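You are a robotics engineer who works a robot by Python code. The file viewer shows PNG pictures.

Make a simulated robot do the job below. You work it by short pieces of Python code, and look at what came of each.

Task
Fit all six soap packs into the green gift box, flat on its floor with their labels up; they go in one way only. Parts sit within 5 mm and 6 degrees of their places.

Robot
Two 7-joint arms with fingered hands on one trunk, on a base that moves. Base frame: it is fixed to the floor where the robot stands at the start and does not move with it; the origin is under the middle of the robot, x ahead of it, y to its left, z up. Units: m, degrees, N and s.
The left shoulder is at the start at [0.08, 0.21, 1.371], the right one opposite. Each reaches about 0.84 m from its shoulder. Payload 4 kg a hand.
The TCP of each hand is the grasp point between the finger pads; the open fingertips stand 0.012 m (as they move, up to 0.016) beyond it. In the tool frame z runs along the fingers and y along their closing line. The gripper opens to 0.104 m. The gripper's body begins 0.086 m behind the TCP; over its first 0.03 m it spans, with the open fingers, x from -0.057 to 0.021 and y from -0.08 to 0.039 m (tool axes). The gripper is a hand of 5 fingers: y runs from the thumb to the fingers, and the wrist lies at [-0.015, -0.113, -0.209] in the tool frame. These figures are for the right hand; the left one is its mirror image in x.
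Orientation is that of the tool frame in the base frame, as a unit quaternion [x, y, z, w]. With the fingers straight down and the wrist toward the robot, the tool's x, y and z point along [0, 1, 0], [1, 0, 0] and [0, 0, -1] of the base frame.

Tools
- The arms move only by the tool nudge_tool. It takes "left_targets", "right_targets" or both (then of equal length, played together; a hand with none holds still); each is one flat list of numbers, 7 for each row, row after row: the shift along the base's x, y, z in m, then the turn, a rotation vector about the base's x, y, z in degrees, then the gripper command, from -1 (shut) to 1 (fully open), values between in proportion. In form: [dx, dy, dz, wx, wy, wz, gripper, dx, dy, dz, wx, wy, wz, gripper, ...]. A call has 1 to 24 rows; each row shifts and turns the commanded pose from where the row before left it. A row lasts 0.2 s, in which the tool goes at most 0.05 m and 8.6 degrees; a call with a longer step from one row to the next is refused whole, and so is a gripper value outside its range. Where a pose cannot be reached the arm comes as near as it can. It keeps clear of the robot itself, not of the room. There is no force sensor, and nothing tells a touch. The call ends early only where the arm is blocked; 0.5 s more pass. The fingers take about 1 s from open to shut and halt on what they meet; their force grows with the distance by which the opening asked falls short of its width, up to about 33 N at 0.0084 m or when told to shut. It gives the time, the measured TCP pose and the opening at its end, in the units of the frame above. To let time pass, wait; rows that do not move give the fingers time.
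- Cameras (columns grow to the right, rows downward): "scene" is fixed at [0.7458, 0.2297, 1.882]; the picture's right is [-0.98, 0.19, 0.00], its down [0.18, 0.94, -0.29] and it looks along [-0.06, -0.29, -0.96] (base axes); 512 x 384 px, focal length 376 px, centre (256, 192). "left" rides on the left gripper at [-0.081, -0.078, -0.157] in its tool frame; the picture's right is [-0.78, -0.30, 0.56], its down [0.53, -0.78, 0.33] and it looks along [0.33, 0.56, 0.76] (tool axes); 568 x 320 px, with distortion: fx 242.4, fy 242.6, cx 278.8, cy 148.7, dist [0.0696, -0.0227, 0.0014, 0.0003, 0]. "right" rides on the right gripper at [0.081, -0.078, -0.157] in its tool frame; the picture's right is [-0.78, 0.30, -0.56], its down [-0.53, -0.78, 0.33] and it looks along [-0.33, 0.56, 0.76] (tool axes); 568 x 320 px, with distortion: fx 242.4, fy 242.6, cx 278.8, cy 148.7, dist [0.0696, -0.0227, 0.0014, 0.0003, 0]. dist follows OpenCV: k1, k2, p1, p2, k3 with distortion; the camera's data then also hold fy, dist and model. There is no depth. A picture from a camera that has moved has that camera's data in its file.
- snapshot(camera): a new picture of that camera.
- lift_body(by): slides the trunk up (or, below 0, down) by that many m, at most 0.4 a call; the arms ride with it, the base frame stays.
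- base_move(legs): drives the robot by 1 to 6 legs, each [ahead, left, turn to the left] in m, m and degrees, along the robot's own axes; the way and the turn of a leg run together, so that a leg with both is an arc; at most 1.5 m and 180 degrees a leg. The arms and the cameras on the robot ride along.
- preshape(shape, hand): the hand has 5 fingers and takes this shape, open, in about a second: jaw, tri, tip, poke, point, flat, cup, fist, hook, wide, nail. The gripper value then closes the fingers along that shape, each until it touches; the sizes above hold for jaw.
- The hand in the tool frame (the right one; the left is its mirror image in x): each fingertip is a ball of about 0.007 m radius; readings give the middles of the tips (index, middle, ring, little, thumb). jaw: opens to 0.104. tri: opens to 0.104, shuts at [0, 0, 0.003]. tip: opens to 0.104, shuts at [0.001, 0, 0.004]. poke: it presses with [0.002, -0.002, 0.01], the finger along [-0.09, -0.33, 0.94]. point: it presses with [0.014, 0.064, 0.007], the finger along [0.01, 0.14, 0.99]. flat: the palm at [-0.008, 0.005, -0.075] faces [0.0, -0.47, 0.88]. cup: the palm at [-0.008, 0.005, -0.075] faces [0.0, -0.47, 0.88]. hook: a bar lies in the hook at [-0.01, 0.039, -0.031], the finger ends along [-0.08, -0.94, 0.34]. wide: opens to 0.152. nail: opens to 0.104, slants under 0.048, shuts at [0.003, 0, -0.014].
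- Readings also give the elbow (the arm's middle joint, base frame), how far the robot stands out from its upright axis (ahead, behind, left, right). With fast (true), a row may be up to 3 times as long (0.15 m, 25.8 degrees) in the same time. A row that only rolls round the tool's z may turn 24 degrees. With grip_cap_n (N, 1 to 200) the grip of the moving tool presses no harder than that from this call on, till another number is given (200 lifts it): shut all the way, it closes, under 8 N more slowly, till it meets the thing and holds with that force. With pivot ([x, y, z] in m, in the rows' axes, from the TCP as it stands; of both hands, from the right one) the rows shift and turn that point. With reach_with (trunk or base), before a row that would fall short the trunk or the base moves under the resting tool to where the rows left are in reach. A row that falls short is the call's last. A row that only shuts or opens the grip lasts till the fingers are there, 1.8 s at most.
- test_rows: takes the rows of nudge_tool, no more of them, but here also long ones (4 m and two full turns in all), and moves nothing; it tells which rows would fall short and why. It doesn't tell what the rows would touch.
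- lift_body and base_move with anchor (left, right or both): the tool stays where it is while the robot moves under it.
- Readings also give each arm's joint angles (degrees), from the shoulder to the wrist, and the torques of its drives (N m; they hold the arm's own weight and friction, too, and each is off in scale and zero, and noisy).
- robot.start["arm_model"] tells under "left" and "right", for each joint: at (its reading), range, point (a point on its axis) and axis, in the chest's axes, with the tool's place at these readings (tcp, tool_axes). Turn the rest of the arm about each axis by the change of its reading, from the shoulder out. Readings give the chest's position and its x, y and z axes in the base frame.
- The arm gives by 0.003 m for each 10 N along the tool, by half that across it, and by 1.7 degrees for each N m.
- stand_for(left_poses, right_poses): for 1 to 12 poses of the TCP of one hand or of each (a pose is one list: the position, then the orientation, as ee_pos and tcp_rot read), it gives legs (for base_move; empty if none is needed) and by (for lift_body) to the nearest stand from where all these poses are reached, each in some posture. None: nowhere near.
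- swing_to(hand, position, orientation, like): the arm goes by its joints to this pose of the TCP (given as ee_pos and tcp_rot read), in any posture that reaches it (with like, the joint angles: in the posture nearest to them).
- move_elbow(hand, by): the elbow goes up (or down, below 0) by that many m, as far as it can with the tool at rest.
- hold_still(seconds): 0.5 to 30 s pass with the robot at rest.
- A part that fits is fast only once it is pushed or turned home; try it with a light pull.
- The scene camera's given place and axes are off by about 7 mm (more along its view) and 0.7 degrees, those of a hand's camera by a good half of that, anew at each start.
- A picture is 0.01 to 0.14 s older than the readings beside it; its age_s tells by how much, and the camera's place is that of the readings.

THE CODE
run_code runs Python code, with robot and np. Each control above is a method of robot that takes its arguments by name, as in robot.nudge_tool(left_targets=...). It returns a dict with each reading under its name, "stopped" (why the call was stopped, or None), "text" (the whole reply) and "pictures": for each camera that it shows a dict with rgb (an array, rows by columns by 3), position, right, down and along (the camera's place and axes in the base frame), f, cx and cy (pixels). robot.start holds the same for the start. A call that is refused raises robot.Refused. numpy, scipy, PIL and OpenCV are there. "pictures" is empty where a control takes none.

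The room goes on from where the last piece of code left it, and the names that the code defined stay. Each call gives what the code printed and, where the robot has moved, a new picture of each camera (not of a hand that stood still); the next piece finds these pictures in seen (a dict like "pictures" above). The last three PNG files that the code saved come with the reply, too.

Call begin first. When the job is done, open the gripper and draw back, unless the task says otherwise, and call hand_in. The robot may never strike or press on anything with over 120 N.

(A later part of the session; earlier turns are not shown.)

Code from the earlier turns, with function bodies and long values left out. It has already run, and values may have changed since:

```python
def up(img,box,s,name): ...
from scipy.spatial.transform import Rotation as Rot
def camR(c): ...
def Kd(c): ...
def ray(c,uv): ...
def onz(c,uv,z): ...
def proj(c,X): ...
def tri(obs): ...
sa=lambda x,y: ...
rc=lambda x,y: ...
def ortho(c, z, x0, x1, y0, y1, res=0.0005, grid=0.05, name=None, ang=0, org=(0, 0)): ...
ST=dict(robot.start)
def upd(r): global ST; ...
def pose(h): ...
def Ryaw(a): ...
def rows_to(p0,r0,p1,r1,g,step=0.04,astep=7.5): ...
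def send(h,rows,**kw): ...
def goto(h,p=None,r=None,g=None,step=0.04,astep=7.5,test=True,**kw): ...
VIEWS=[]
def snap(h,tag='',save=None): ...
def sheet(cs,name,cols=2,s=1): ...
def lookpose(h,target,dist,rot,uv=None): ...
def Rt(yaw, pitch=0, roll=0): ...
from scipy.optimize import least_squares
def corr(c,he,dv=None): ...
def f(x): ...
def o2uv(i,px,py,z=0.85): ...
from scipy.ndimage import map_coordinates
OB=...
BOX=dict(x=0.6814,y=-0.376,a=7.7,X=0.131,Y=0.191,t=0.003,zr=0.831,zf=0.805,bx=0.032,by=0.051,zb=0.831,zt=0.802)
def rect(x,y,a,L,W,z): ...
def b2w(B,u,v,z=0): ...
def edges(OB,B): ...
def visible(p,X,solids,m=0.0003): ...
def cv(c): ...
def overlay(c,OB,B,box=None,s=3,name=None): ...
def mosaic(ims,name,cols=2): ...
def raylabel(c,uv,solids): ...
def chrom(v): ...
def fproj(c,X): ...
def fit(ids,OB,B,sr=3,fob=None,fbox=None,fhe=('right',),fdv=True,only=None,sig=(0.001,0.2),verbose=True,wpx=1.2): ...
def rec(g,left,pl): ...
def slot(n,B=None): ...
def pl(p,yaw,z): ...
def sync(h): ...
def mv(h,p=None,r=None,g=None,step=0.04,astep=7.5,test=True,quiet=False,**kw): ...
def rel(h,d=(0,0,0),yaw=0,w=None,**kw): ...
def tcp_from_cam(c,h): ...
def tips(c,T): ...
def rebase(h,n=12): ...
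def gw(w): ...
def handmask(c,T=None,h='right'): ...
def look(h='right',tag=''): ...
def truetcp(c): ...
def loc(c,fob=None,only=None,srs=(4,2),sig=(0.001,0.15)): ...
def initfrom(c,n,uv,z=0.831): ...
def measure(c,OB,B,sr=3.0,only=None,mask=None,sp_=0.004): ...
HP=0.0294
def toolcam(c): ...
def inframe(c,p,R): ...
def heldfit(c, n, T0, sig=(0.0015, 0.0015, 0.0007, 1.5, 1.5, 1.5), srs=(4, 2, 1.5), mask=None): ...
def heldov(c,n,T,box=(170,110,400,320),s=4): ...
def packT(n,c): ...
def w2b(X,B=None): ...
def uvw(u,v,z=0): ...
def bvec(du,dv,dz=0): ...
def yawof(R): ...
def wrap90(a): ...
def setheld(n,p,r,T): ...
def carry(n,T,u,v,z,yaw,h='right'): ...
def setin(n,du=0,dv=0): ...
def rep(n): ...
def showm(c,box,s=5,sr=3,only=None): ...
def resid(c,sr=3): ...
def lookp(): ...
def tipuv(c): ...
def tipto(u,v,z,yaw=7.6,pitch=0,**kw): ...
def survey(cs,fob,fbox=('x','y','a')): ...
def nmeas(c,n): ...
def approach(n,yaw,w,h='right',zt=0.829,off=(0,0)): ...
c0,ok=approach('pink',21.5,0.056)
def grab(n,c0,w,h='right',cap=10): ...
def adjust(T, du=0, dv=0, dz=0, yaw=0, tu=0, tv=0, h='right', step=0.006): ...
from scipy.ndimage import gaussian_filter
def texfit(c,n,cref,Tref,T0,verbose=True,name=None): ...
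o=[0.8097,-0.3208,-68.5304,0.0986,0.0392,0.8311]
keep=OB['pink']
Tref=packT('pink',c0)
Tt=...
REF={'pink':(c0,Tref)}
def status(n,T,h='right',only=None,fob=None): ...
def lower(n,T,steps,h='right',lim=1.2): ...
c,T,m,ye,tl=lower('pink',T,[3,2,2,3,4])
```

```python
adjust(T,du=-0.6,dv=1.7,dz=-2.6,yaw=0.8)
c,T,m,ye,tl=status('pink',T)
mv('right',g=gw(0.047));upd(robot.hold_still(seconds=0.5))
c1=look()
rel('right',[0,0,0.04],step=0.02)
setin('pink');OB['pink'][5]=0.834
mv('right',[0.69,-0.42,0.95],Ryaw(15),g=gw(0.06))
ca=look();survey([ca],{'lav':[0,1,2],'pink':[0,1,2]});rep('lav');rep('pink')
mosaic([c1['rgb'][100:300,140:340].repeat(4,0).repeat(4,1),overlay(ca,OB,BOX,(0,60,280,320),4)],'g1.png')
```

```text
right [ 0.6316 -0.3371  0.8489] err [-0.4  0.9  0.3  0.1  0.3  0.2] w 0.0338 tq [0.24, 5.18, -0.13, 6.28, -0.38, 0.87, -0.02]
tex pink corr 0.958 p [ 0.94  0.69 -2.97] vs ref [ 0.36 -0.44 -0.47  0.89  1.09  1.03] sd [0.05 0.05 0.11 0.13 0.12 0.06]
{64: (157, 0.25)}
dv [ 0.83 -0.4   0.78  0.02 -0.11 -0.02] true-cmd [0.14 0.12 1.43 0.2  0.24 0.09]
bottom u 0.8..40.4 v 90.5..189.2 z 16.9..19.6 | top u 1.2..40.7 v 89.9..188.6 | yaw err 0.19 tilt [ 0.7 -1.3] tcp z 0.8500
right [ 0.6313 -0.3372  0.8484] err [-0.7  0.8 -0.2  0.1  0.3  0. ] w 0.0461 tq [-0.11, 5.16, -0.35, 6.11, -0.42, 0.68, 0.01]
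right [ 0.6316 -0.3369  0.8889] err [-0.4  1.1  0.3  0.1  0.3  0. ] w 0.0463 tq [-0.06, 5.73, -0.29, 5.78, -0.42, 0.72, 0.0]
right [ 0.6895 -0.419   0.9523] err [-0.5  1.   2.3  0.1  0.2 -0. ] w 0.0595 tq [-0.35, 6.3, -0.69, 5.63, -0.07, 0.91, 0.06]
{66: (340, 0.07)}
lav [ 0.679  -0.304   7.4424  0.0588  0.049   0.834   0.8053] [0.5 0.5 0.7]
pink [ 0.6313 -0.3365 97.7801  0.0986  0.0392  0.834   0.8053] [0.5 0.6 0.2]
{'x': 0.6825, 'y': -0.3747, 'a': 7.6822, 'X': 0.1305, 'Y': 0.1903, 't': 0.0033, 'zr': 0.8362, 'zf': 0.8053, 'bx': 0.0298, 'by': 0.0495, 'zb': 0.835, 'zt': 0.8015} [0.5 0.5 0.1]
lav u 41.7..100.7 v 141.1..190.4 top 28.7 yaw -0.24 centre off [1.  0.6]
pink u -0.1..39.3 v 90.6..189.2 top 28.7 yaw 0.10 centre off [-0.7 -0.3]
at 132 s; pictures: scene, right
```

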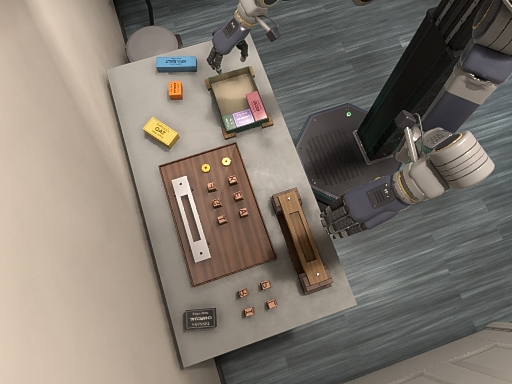

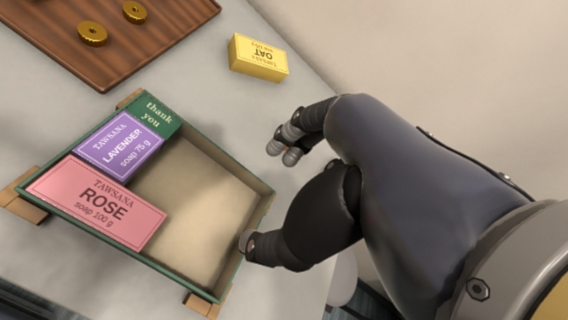

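```python
overlay(ca,OB,BOX,(0,60,280,320),4,'g1.png')
pb=[pl(OB['blue'],80.5,0.828),pl(OB['blue'],80.5,0.90)];ps=[pl(slot('blue'),97.6,0.845),pl(slot('blue'),97.6,0.90)]
py=[pl(OB['yellow'],45,0.828),pl(OB['yellow'],45,0.9),pl(slot('yellow'),7.6,0.845)]
for q in(pb,ps,pb+ps,py,pb+ps+py): print(robot.stand_for(right_poses=q)['text'])
# own kinematics for planning stands
AM=robot.start['arm_model']
def fk(h,q):
    m=AM[h];R=Rot.identity();t=np.zeros(3);pts=[]
    for j in range(7):
        p=np.array(m['point'][j]);Q=Rot.from_rotvec(np.array(m['axis'][j])*np.radians(q[j]-m['at'][j]))
        pts.append(R.apply(p)+t);t=t+R.apply(p-Q.apply(p));R=R*Q
    return R.apply(m['tcp'])+t,R*Rot.from_matrix(np.array(m['tool_axes']).T),pts
def ik(h,p,r,base,zc,q0=None):
    Qb=Rot.from_euler('z',base[2],degrees=True);pc=Qb.inv().apply(np.array(p)-[base[0],base[1],zc]);rc_=Qb.inv()*r
    rg=np.array(AM[h]['range']);q0=np.array(ST[h+'_joint angles'] if q0 is None else q0,float);mid=rg.mean(1)
    def f(q):
        a,b,_=fk(h,q);return np.r_[(a-pc)*1000,(b*rc_.inv()).as_rotvec(degrees=True)*3,((q-mid)/(rg[:,1]-mid))**3*0.3,(q-q0)*0.001]
    s=least_squares(f,np.clip(q0,rg[:,0]+1,rg[:,1]-1),bounds=(rg[:,0],rg[:,1]),max_nfev=60)
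    return s.x.round(0),np.linalg.norm(s.fun[:6]).round(1),(Qb.apply(fk(h,s.x)[2][3])+[base[0],base[1],zc]).round(2)
print(ST['robot x, y, heading'],ST['chest position'])
for base,zc in(((0.19,-0.335,7.9),1.22),((0.27,-0.40,7.9),1.25),((0.26,-0.42,25),1.30),((0.26,-0.50,25),1.30)):
    print(base,zc)
    for q in pb+ps+py: print('  ',ik('right',q[:3],Rot.from_quat(q[3:]),base,zc))
```

```text
legs: [[0.15, -0.075, 0.0]]
by: -0.1
legs: []
by: -0.1
legs: [[0.15, -0.075, 0.0]]
by: -0.1
legs: [[0.15, 0.0, 0.0]]
by: -0.2
legs: [[0.15, 0.0, 0.0]]
by: -0.2
[0.1885, -0.3347, 7.9] [0.1879, -0.3367, 1.3715]
(0.19, -0.335, 7.9) 1.22
   (array([  20.,   71.,   27.,    2.,   11.,  -79., -103.]), np.float64(0.9), array([ 0.57, -0.58,  1.11]))
   (array([ 20.,  68.,   2.,  21.,  35., -92., -93.]), np.float64(0.0), array([ 0.56, -0.59,  1.09]))
   (array([ 37.,  38., -43.,  73.,  63., -96., -79.]), np.float64(0.0), array([ 0.44, -0.63,  0.98]))
   (array([  35.,   42.,  -38.,   78.,   64., -103.,  -73.]), np.float64(0.0), array([ 0.46, -0.63,  0.99]))
   (array([ -6.,  71.,  61.,   2., -32., -41., -49.]), np.float64(10.2), array([ 0.56, -0.45,  1.12]))
   (array([ -6.,  76.,  19.,   7.,   6., -53., -43.]), np.float64(0.0), array([ 0.57, -0.46,  1.13]))
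   (array([-32.,  18.,  22.,  94., -12., -74.,   8.]), np.float64(0.0), array([ 0.35, -0.48,  0.93]))
(0.27, -0.4, 7.9) 1.25
   (array([ 29.,  43., -30.,  50.,  56., -83., -81.]), np.float64(0.0), array([ 0.55, -0.67,  1.02]))
   (array([ 32.,  47., -33.,  59.,  60., -90., -72.]), np.float64(0.0), array([ 0.56, -0.69,  1.04]))
   (array([  11.,   16.,  -11.,   89.,   41., -101.,  -80.]), np.float64(0.0), array([ 0.44, -0.6 ,  0.96]))
   (array([  12.,   21.,  -13.,   95.,   44., -108.,  -72.]), np.float64(0.0), array([ 0.46, -0.61,  0.96]))
   (array([-18.,  54.,  14.,  29.,   9., -50., -35.]), np.float64(0.0), array([ 0.58, -0.49,  1.06]))
   (array([-17.,  55.,   9.,  41.,  10., -62., -29.]), np.float64(0.0), array([ 0.58, -0.5 ,  1.06]))
   (array([-38.,   8.,   8.,  98., -20., -74.,  30.]), np.float64(0.0), array([ 0.39, -0.58,  0.95]))
(0.26, -0.42, 25) 1.3
   (array([ 39.,  32.,  -5.,  55.,  40., -87., -92.]), np.float64(0.0), array([ 0.56, -0.61,  1.04]))
   (array([  29.,   34.,   12.,   66.,   31., -101.,  -89.]), np.float64(0.0), array([ 0.57, -0.58,  1.04]))
   (array([-92., -23.,  93.,  91.,  59., -82., -75.]), np.float64(0.0), array([ 0.45, -0.69,  1.02]))
   (array([  -4.,    9.,   29.,   99.,   34., -109.,  -86.]), np.float64(0.0), array([ 0.44, -0.55,  1.  ]))
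   (array([ -3.,  42.,  17.,  41.,  11., -50., -37.]), np.float64(0.0), array([ 0.58, -0.49,  1.06]))
   (array([ -5.,  42.,  17.,  53.,   8., -62., -33.]), np.float64(0.0), array([ 0.58, -0.48,  1.07]))
   (array([-26.,  -3.,   9.,  99., -21., -66.,  38.]), np.float64(0.0), array([ 0.39, -0.6 ,  1.  ]))
(0.26, -0.5, 25) 1.3
   (array([ 13.,  31.,  22.,  57.,  26., -86., -90.]), np.float64(0.0), array([ 0.55, -0.62,  1.03]))
   (array([ 32.,  32., -11.,  68.,  42., -90., -74.]), np.float64(0.0), array([ 0.56, -0.68,  1.04]))
   (array([ -2.,   8.,  11.,  88.,  35., -90., -79.]), np.float64(0.0), array([ 0.44, -0.64,  1.  ]))
   (array([ -4.,  11.,  13.,  96.,  34., -99., -73.]), np.float64(0.0), array([ 0.45, -0.63,  1.  ]))
   (array([ -8.,  52.,  16.,  23.,   4., -40., -28.]), np.float64(0.0), array([ 0.6 , -0.53,  1.1 ]))
   (array([-10.,  50.,  15.,  40.,   3., -55., -24.]), np.float64(0.0), array([ 0.59, -0.53,  1.09]))
   (array([-37.,   8.,  11.,  88., -28., -70.,  47.]), np.float64(0.0), array([ 0.43, -0.63,  1.  ]))
at 132 s; pictures: scene, g1.png
```

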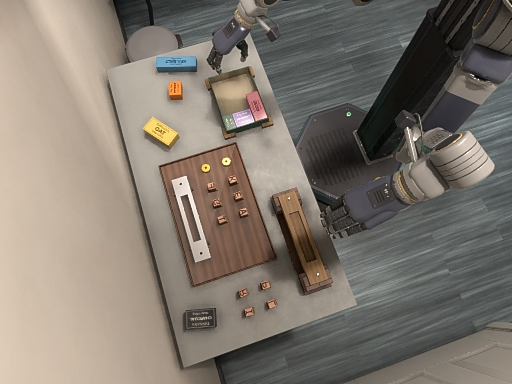

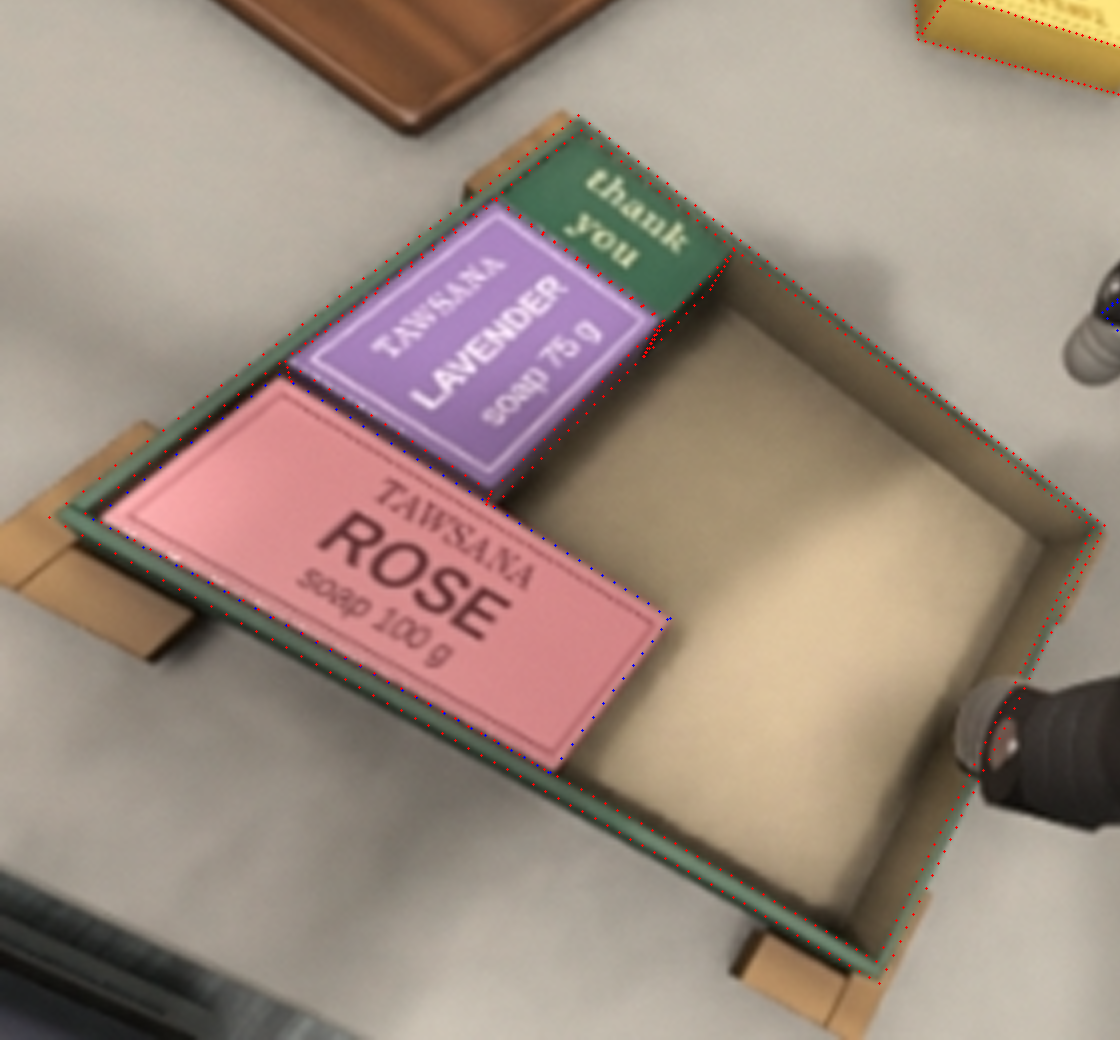

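```python
mv('right',[0.66,-0.46,1.06],Ryaw(15))
def drive(x,y,a):
    b=ST['robot x, y, heading'];d=Rot.from_euler('z',-b[2],degrees=True).apply([x-b[0],y-b[1],0])
    upd(robot.base_move(legs=[[float(d[0]),float(d[1]),float(a-b[2])]]));upd(robot.hold_still(seconds=1));sync('left');sync('right');print(ST['robot x, y, heading'],ST['left_ee_pos'],ST['right_ee_pos'])
def lift(by):
    upd(robot.lift_body(by=by));upd(robot.hold_still(seconds=0.5));sync('left');sync('right');print(ST['chest position'],ST['left_ee_pos'],ST['right_ee_pos'])
drive(0.28,-0.43,15);lift(-0.10)
cs=[]
for p,y in(([0.72,-0.48,0.96],15),([0.79,-0.47,0.95],60),([0.85,-0.57,0.95],80)):
    mv('right',p,Ryaw(y));c=look();loc(c,srs=(6,3,2),sig=(0.004,0.3));cs.append(c)
print(ST['right_joint angles'],ST['right_elbow'])
mosaic([overlay(c,OB,BOX,(0,0,330,320),2) for c in cs],'g1.png',3)
```

```text
right [ 0.6593 -0.4583  1.0587] err [-0.7  1.7 -1.3  0.1  0.2 -0. ] w 0.0596 tq [0.33, 6.42, -0.92, 4.52, 0.04, 0.72, -0.03]
[0.2843, -0.4283, 14.6] [0.5629, 0.0478, 1.1496] [0.7681, -0.488, 1.0595]
[0.2846, -0.4251, 1.273] [0.5614, 0.0457, 1.0515] [0.7674, -0.4893, 0.958]
right [ 0.7213 -0.4809  0.961 ] err [ 1.3 -0.9  1.  -0.2 -0.3 -0. ] w 0.0596 tq [0.29, 4.5, -0.11, 4.56, -0.03, 0.75, -0.03]
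{67: (430, 0.14)}
dv [ 1.1  -0.73  0.15  0.06  0.12 -0.04] true-cmd [ 0.85 -0.66  1.56 -0.08 -0.16 -0.04]
right [ 0.7901 -0.4702  0.9521] err [ 0.1 -0.2  2.1  0.3 -0.1  0.1] w 0.0596 tq [-0.32, 8.1, -0.87, 4.96, 0.55, 0.6, 0.06]
{68: (417, 0.13)}
dv [ 0.96  0.13 -0.2   0.01 -0.12 -0.04] true-cmd [ 0.78 -0.47  2.22  0.23 -0.18  0.15]
right [ 0.8504 -0.5698  0.952 ] err [0.4 0.2 2.  0.  0.  0. ] w 0.0596 tq [0.51, 12.57, -0.72, 4.39, 0.82, 0.03, -0.02]
{69: (347, 0.21)}
dv [ 1.32 -0.09 -0.    0.11  0.1   0.03] true-cmd [ 1.43 -1.34  1.    0.12  0.05 -0.11]
[10.2, 39.7, 23.6, 75.7, 24.3, -113.3, -84.0] [0.5886, -0.5846, 1.0306]
at 142 s; pictures: scene, right, left, g1.png
```

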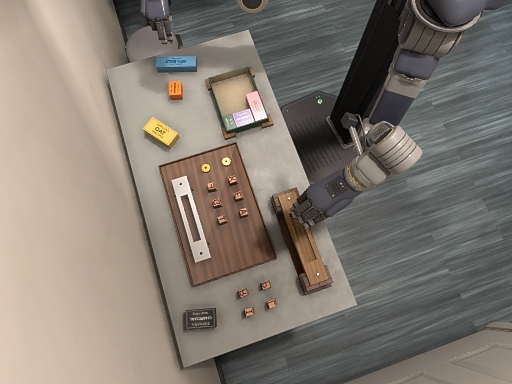

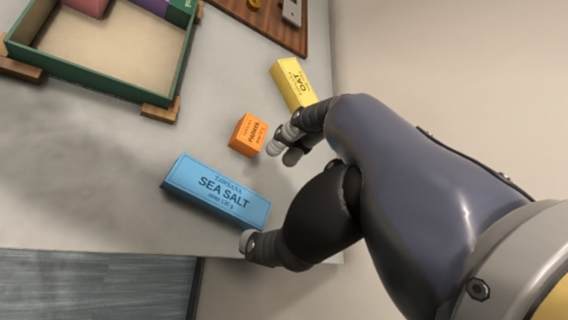

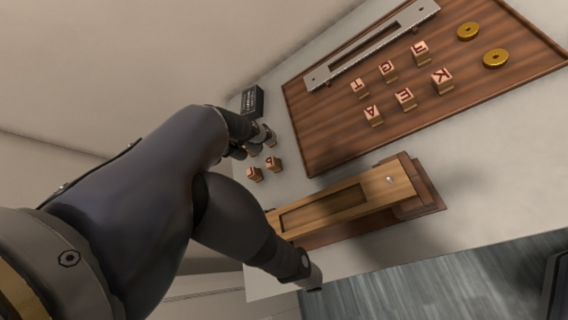

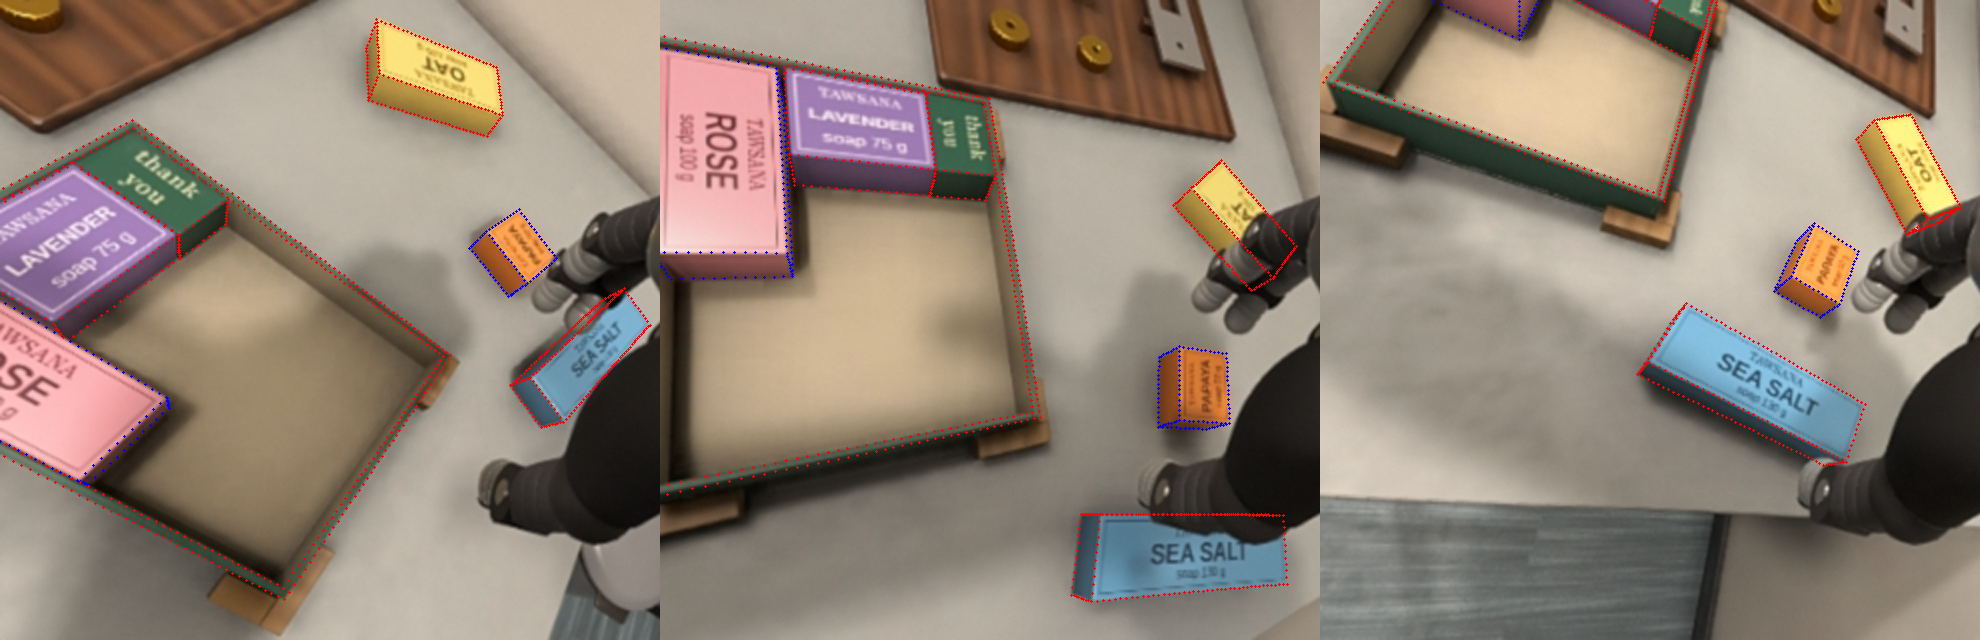

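```python
c0,ok=approach('blue',80.5,0.055);print(ok,ST['right_joint angles'])
overlay(c0,OB,BOX,(100,60,400,320),4,'g1.png');
```

```text
right [ 0.8554 -0.5462  0.9002] err [-0.8 -1.3  0.2 -0.1  0.2 -0.1] w 0.0551 tq [-0.16, 11.43, -1.02, 4.88, 0.88, 0.14, -0.04]
right [ 0.8568 -0.5462  0.86  ] err [ 0.6 -1.3  2.  -0.1  0.2 -0.2] w 0.0552 tq [0.12, 11.14, -0.92, 5.1, 0.84, 0.05, -0.03]
{70: (207, 0.2)}
blue [ 0.8565 -0.5446 -9.5118  0.1285  0.0388  0.8307] [0.7 0.3 0.3]
dv [-0.1  -0.5  -0.42 -0.01 -0.   -0.01] true-cmd [ 0.89 -0.42  1.59 -0.05  0.03 -0.18]
edge points 42
right [ 0.8558 -0.5457  0.8278] err [ 0.2 -1.5  0.4 -0.2  0.1 -0.3] w 0.0552 tq [-0.17, 11.03, -0.85, 5.43, 0.81, -0.04, 0.04]
{71: (215, 0.22)}
blue [ 0.8573 -0.5448 -9.4158  0.1285  0.0388  0.8307] [0.3 0.4 0.3]
dv [ 0.38 -0.35 -0.41  0.03  0.01 -0.05] true-cmd [ 0.4  -1.45  0.52 -0.04  0.06 -0.32]
edge points 41
pack in tool [-1.1  1.  -2.8] -0.23850248716453848
True [7.8, 33.2, 24.3, 61.0, 24.0, -94.1, -92.6]
at 145 s; pictures: scene, right, g1.png
```

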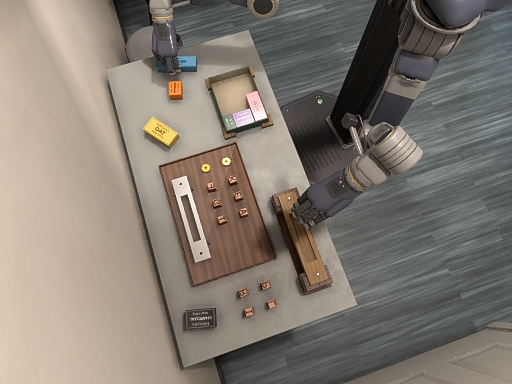

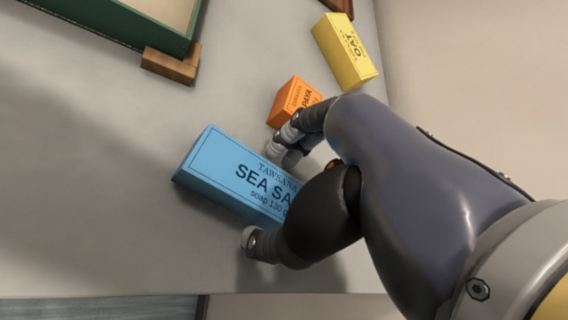

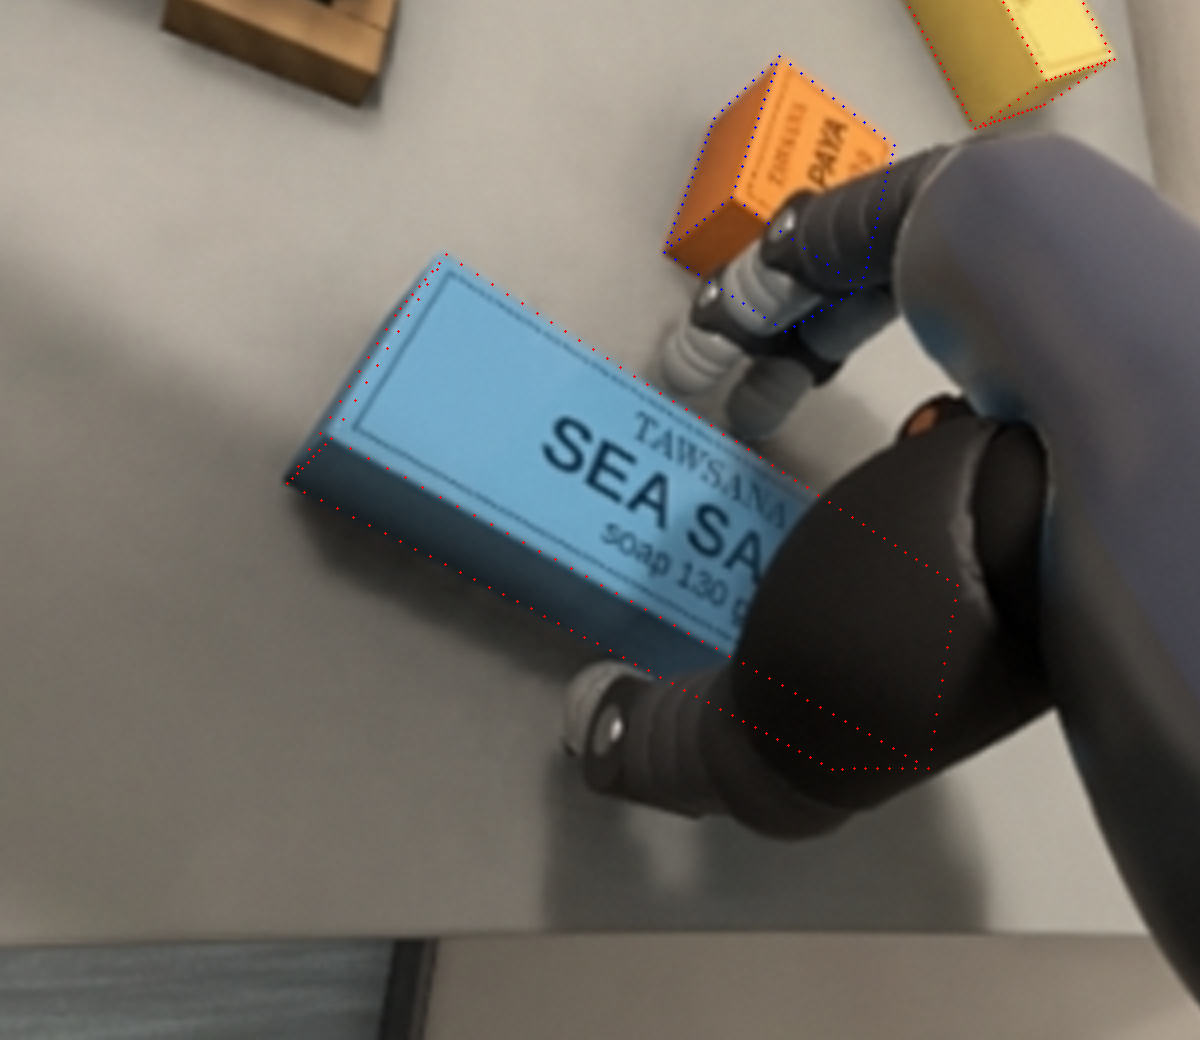

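```python
for sr in(2,1.5): fit([67,68,69,70,71],OB,BOX,sr,fob={'blue':range(6)},fbox=['x','y','a','X','Y','t','zr'],fhe=(),sig=(0.001,0.1),verbose=sr==1.5)
resid(c0,2);resid(VIEWS[69],2)
mosaic([showm(c0,(160,110,260,210),10,2),showm(VIEWS[69],(150,140,250,240),10,2)],'g1.png')
```

```text
{67: (439, 0.13), 68: (446, 0.16), 69: (346, 0.12), 70: (208, 0.19), 71: (213, 0.24)}
blue [ 0.856  -0.5447 -9.5337  0.1281  0.0386  0.831 ] [0.3 0.2 0.1 0.5 0.1 0.4]
{'x': 0.6826, 'y': -0.375, 'a': 7.7438, 'X': 0.1299, 'Y': 0.1895, 't': 0.0035, 'zr': 0.8366, 'zf': 0.8053, 'bx': 0.0298, 'by': 0.0495, 'zb': 0.835, 'zt': 0.8015} [0.1 0.1 0.1 0.2 0.2 0.1 0.3]
71 {'oranget0': (11, -0.14), 'orangeb0': (11, 0.05), 'orangev0': (6, -0.46), 'oranget3': (9, 0.48), 'yellowt0': (24, 0.46), 'yellowv0': (5, 0.32), 'yellowt1': (12, 0.22), 'yellowt2': (24, 0.11), 'yellowb2': (24, 0.48), 'yellowv2': (7, -0.43), 'yellowt3': (7, -0.07), 'yellowb3': (8, -0.03), 'bluet0': (13, 0.01), 'bluet1': (6, 0.34), 'blueb1': (7, -1.39), 'bluet2': (20, 0.02), 'boxi2': (6, 0.23), 'boxi3': (5, 0.27), 'boxo3': (6, -0.57)}
69 {'oranget0': (10, 0.18), 'orangeb0': (11, -0.0), 'orangev0': (4, -0.5), 'oranget1': (9, 0.03), 'orangeb1': (9, 0.01), 'oranget2': (10, -0.03), 'orangev2': (7, 0.53), 'oranget3': (9, 0.29), 'pinkb2': (5, -0.02), 'yellowt0': (22, 0.28), 'yellowt1': (12, 0.29), 'yellowt2': (20, 0.2), 'yellowb2': (20, 0.04), 'yellowv2': (7, -0.26), 'bluet0': (32, 0.01), 'bluet2': (27, 0.07), 'bluet3': (7, -0.01), 'lavb2': (8, 0.05), 'lavv3': (6, 0.2), 'boxi1': (8, 0.81), 'boxo1': (8, -0.19), 'boxi2': (21, -0.02), 'boxi3': (18, -0.02), 'boxo3': (28, 0.35), 'blkt2': (7, 0.07), 'blkb2': (7, 0.37), 'blkv2': (7, 0.47)}
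at 145 s; pictures: g1.png
```

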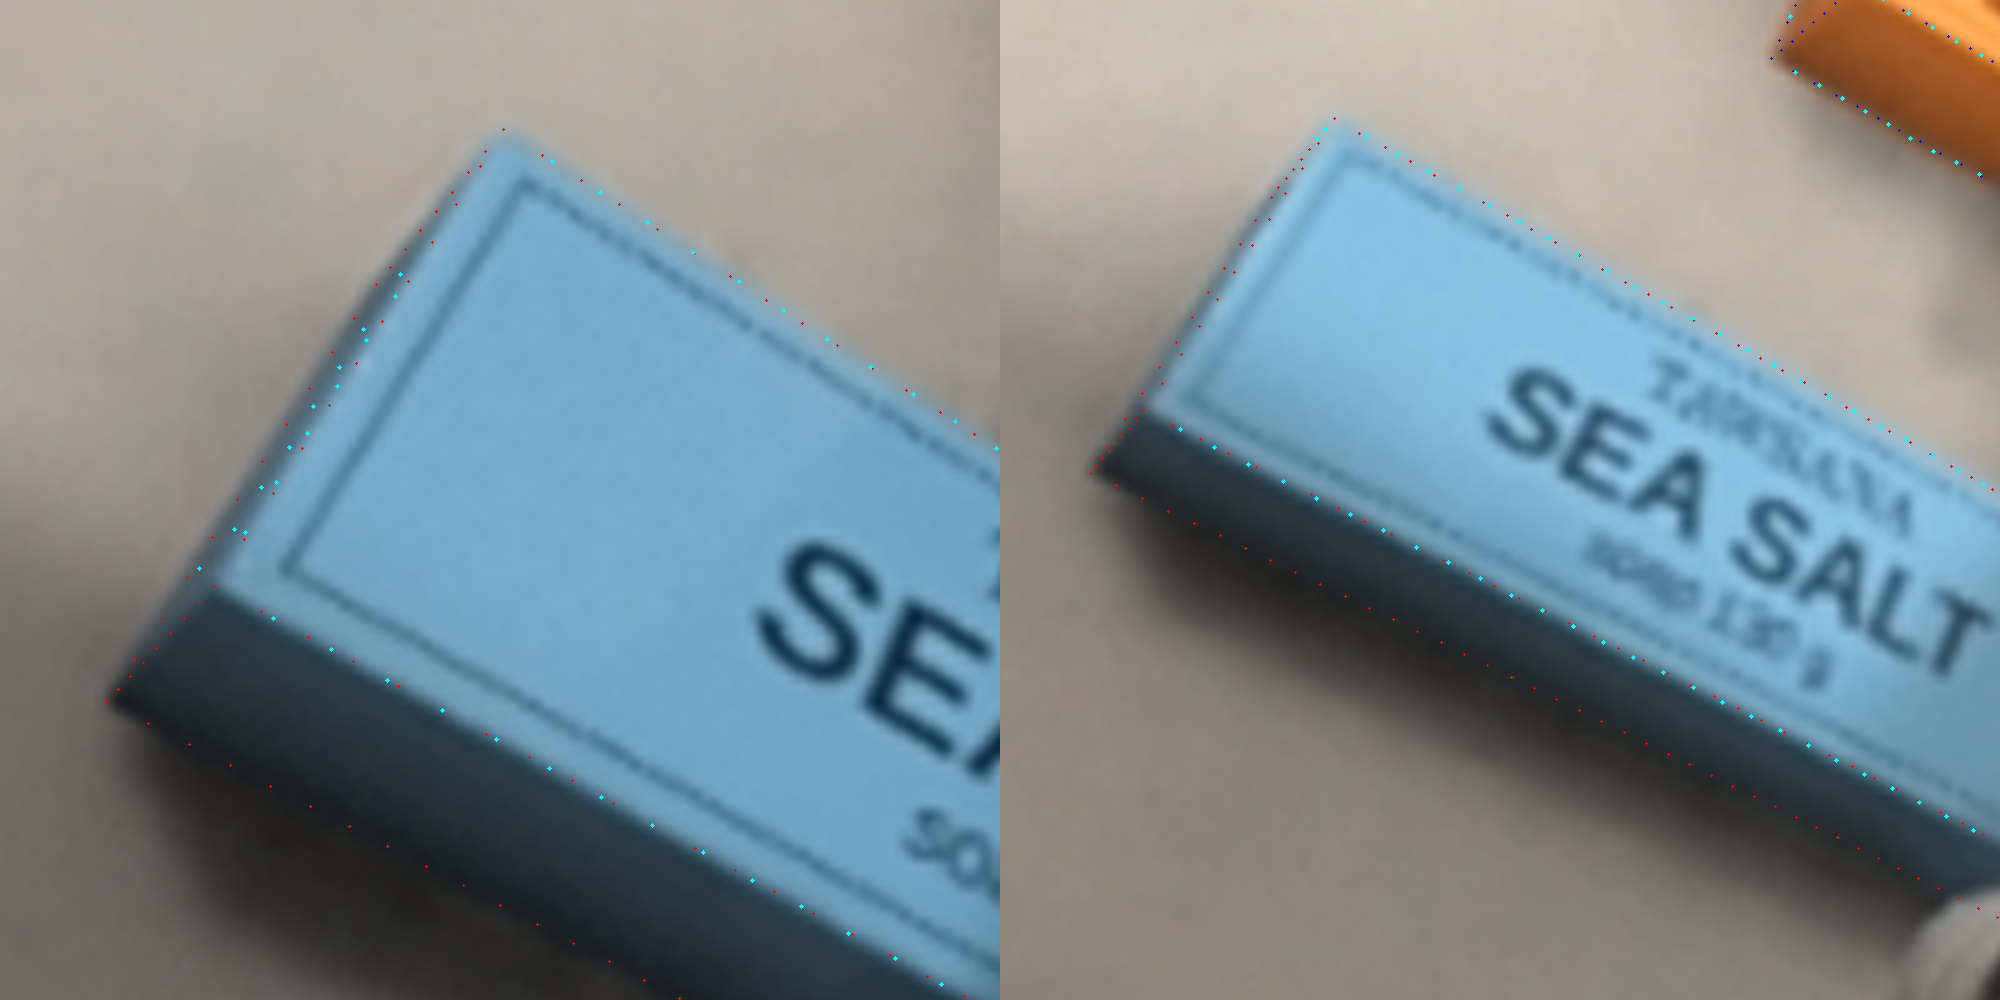

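```python
def grab(n,c0,w,h='right',cap=10):
    T0=packT(n,c0);REF[n]=(c0,T0)
    mv(h,g=gw(w+0.005));mv(h,g=-1,grip_cap_n=cap);upd(robot.hold_still(seconds=0.5))
    c1=look(h);T1=heldfit(c1,n,T0);T1=texfit(c1,n,*REF[n],T1)
    assert ST[h+'_gripper_width']>w-0.009
    rel(h,[0,0,0.016],step=0.008)
    c2=look(h);T2=texfit(c2,n,*REF[n],T1);print(ST[h+'_fingertips'])
    return c2,T2
c2,T=grab('blue',c0,0.039)
rel('right',[0,0,0.03],step=0.015)
carry('blue',T,BOX['X']*500,19.4+5,0.874,97.7)
print(ST['right_joint angles'])
c,T,m,ye,tl=status('blue',T)
overlay(c,OB,BOX,(80,20,400,300),4,'g1.png');
```

```text
right [ 0.8559 -0.5457  0.828 ] err [ 0.3 -1.5  0.6 -0.2  0.1 -0.3] w 0.0432 tq [-0.11, 11.6, -0.89, 5.13, 0.8, -0.06, 0.01]
right [ 0.856  -0.5457  0.828 ] err [ 0.4 -1.5  0.6 -0.2  0.1 -0.3] w 0.0332 tq [-0.18, 11.33, -0.93, 5.21, 0.78, -0.1, 0.01]
held blue 43 0.05 p mm [ 0.2  0.8 -2.9] change [ 0.14 -0.11 -0.09 -0.61 -1.19  0.55] sd [0.1 0.4 0.7 0.7 0.5 0.4] up in tool [ 1.26 -0.64]
tex blue corr 0.997 p [ 0.12  0.84 -2.85] vs ref [ 0.1  -0.05 -0.01 -0.04 -0.04  0.01] sd [0.03 0.03 0.06 0.1  0.08 0.04]
right [ 0.8551 -0.5442  0.845 ] err [-0.5 -0.   1.6 -0.1 -0.1 -0.2] w 0.0341 tq [-0.25, 12.46, -0.99, 5.14, 0.92, -0.1, 0.06]
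tex blue corr 0.990 p [ 0.08  0.85 -2.74] vs ref [ 0.06 -0.04  0.1  -0.07  0.27  0.2 ] sd [0.03 0.03 0.06 0.11 0.08 0.04]
[[0.009, 0.0239, 0.0037], [-0.0085, 0.0236, 0.0043], [-0.0248, -0.0058, -0.0652], [-0.0374, -0.0047, -0.0711], [0.0011, -0.0247, 0.0033]]
right [ 0.8548 -0.5446  0.8743] err [-0.8 -0.4  0.9 -0.1 -0.1 -0.2] w 0.0341 tq [0.22, 12.61, -1.09, 5.12, 0.86, 0.05, -0.03]
right [ 0.6928 -0.4471  0.875 ] err [ 0.4 -1.6  1.  -0.   0.1 -0.1] w 0.0342 tq [0.23, 7.31, -0.25, 5.06, 0.97, 0.05, 0.0]
[-10.3, 10.6, 17.8, 98.2, 35.2, -105.2, -79.7]
tex blue corr 0.978 p [-0.26  0.88 -2.71] vs ref [-0.28 -0.    0.13 -0.02  0.36 -0.53] sd [0.03 0.04 0.07 0.12 0.09 0.04]
{74: (181, 0.26)}
dv [ 1.35  0.61 -0.01 -0.01 -0.07 -0.04] true-cmd [ 1.63 -0.96  0.89 -0.04  0.05 -0.05]
bottom u 2.4..131.0 v 3.1..43.3 z 42.5..43.3 | top u 2.6..131.2 v 3.1..43.3 | yaw err 0.68 tilt [ 0.4 -0. ] tcp z 0.8749
at 152 s; pictures: scene, right, g1.png
```

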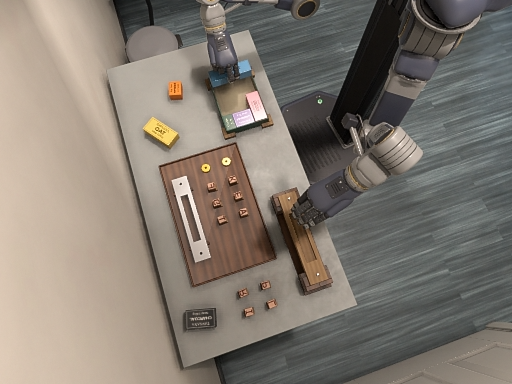

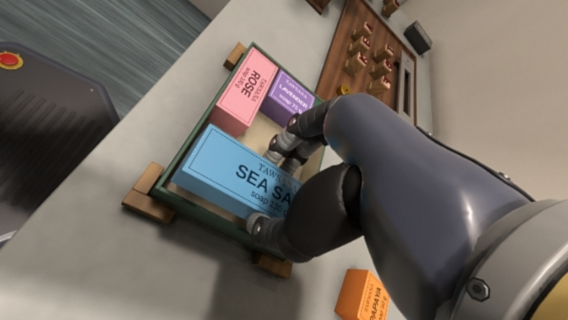

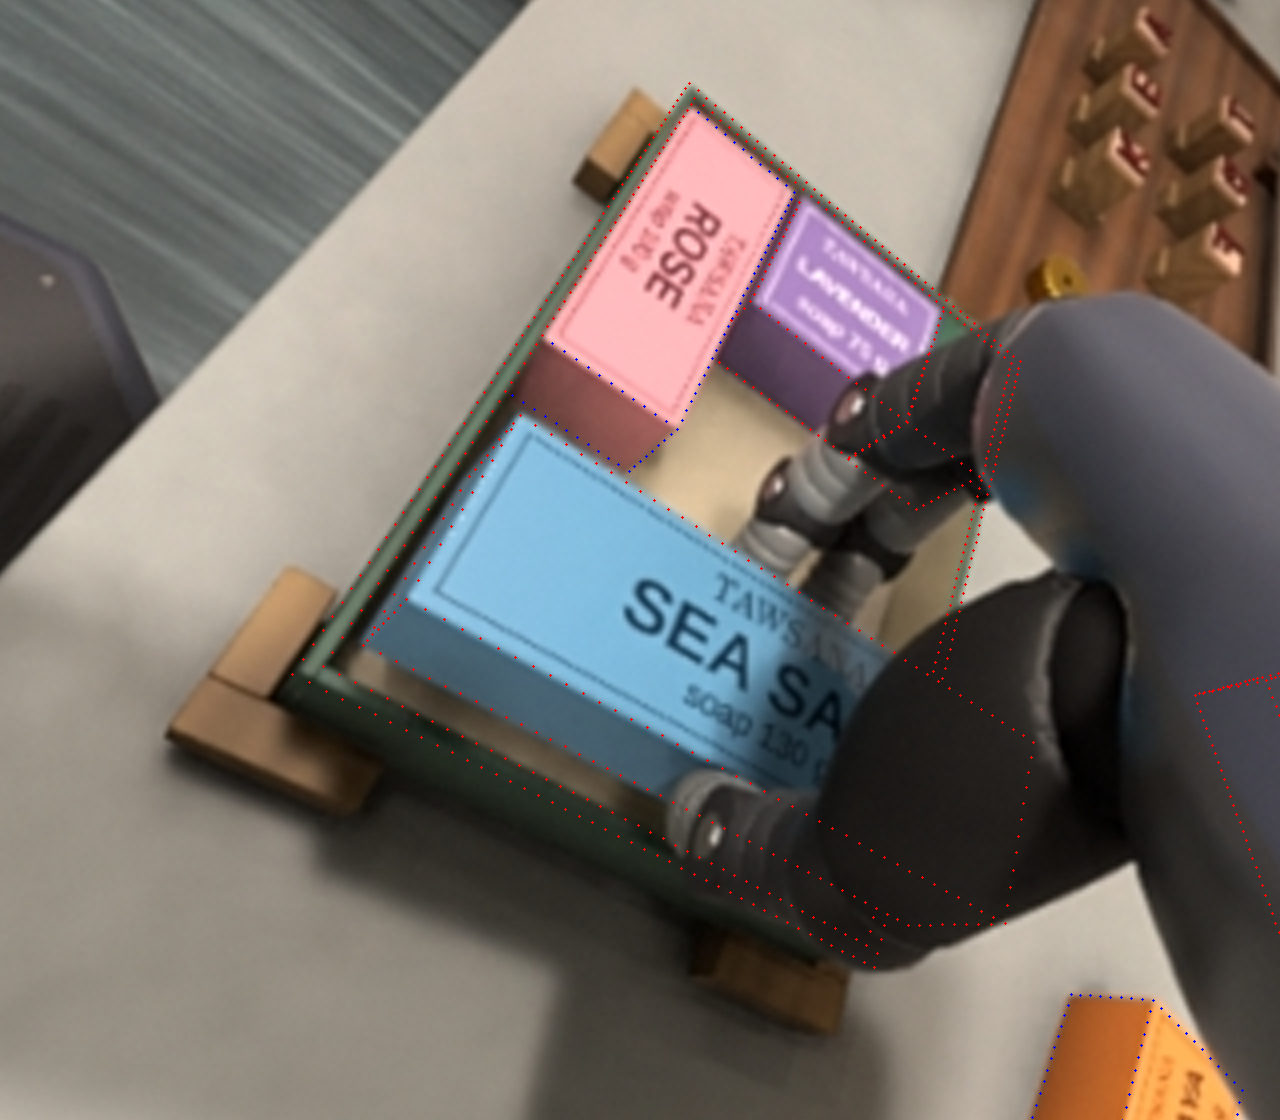

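```python
adjust(T,du=BOX['X']*500-m[0],dv=24-m[1],dz=37-m[2],yaw=-ye,tu=tl[0],tv=tl[1])
c,T,m,ye,tl=status('blue',T)
adjust(T,du=BOX['X']*500-m[0],dv=24-m[1],dz=33.5-m[2],yaw=-ye*0.7,tu=tl[0]*.7,tv=tl[1]*.7)
c,T,m,ye,tl=status('blue',T)
overlay(c,OB,BOX,(140,90,340,260),7,'g1.png');
```

```text
right [ 0.6901 -0.4461  0.8688] err [-0.2 -1.1  0.7 -0.2 -0.   0.1] w 0.0342 tq [-0.1, 6.51, -0.37, 5.5, 0.97, 0.22, -0.02]
tex blue corr 0.978 p [-0.26  0.88 -2.7 ] vs ref [-0.29 -0.    0.14  0.02  0.44 -0.54] sd [0.03 0.04 0.07 0.12 0.09 0.04]
{75: (161, 0.29)}
dv [ 2.32  0.11 -0.38 -0.03 -0.09 -0.02] true-cmd [ 0.65 -0.34  1.09 -0.28  0.    0.08]
bottom u -0.1..128.1 v 5.1..44.1 z 37.0..37.3 | top u -0.0..128.2 v 5.3..44.2 | yaw err 0.13 tilt [0.1 0.3] tcp z 0.8692
right [ 0.6919 -0.447   0.866 ] err [ 0.6 -1.4  1.6  0.  -0.1 -0.3] w 0.0342 tq [0.23, 6.26, -0.28, 5.17, 0.99, 0.1, -0.03]
tex blue corr 0.977 p [-0.26  0.88 -2.71] vs ref [-0.28 -0.01  0.13 -0.01  0.39 -0.54] sd [0.03 0.04 0.07 0.12 0.09 0.05]
{76: (168, 0.27)}
dv [ 2.27 -0.4  -0.67 -0.05 -0.07 -0.07] true-cmd [ 1.66 -0.96  1.28  0.02 -0.13 -0.34]
bottom u 1.8..130.1 v 3.7..43.1 z 33.4..34.0 | top u 1.7..130.0 v 3.5..43.0 | yaw err -0.38 tilt [-0.2 -0.2] tcp z 0.8657
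at 153 s; pictures: scene, right, g1.png
```

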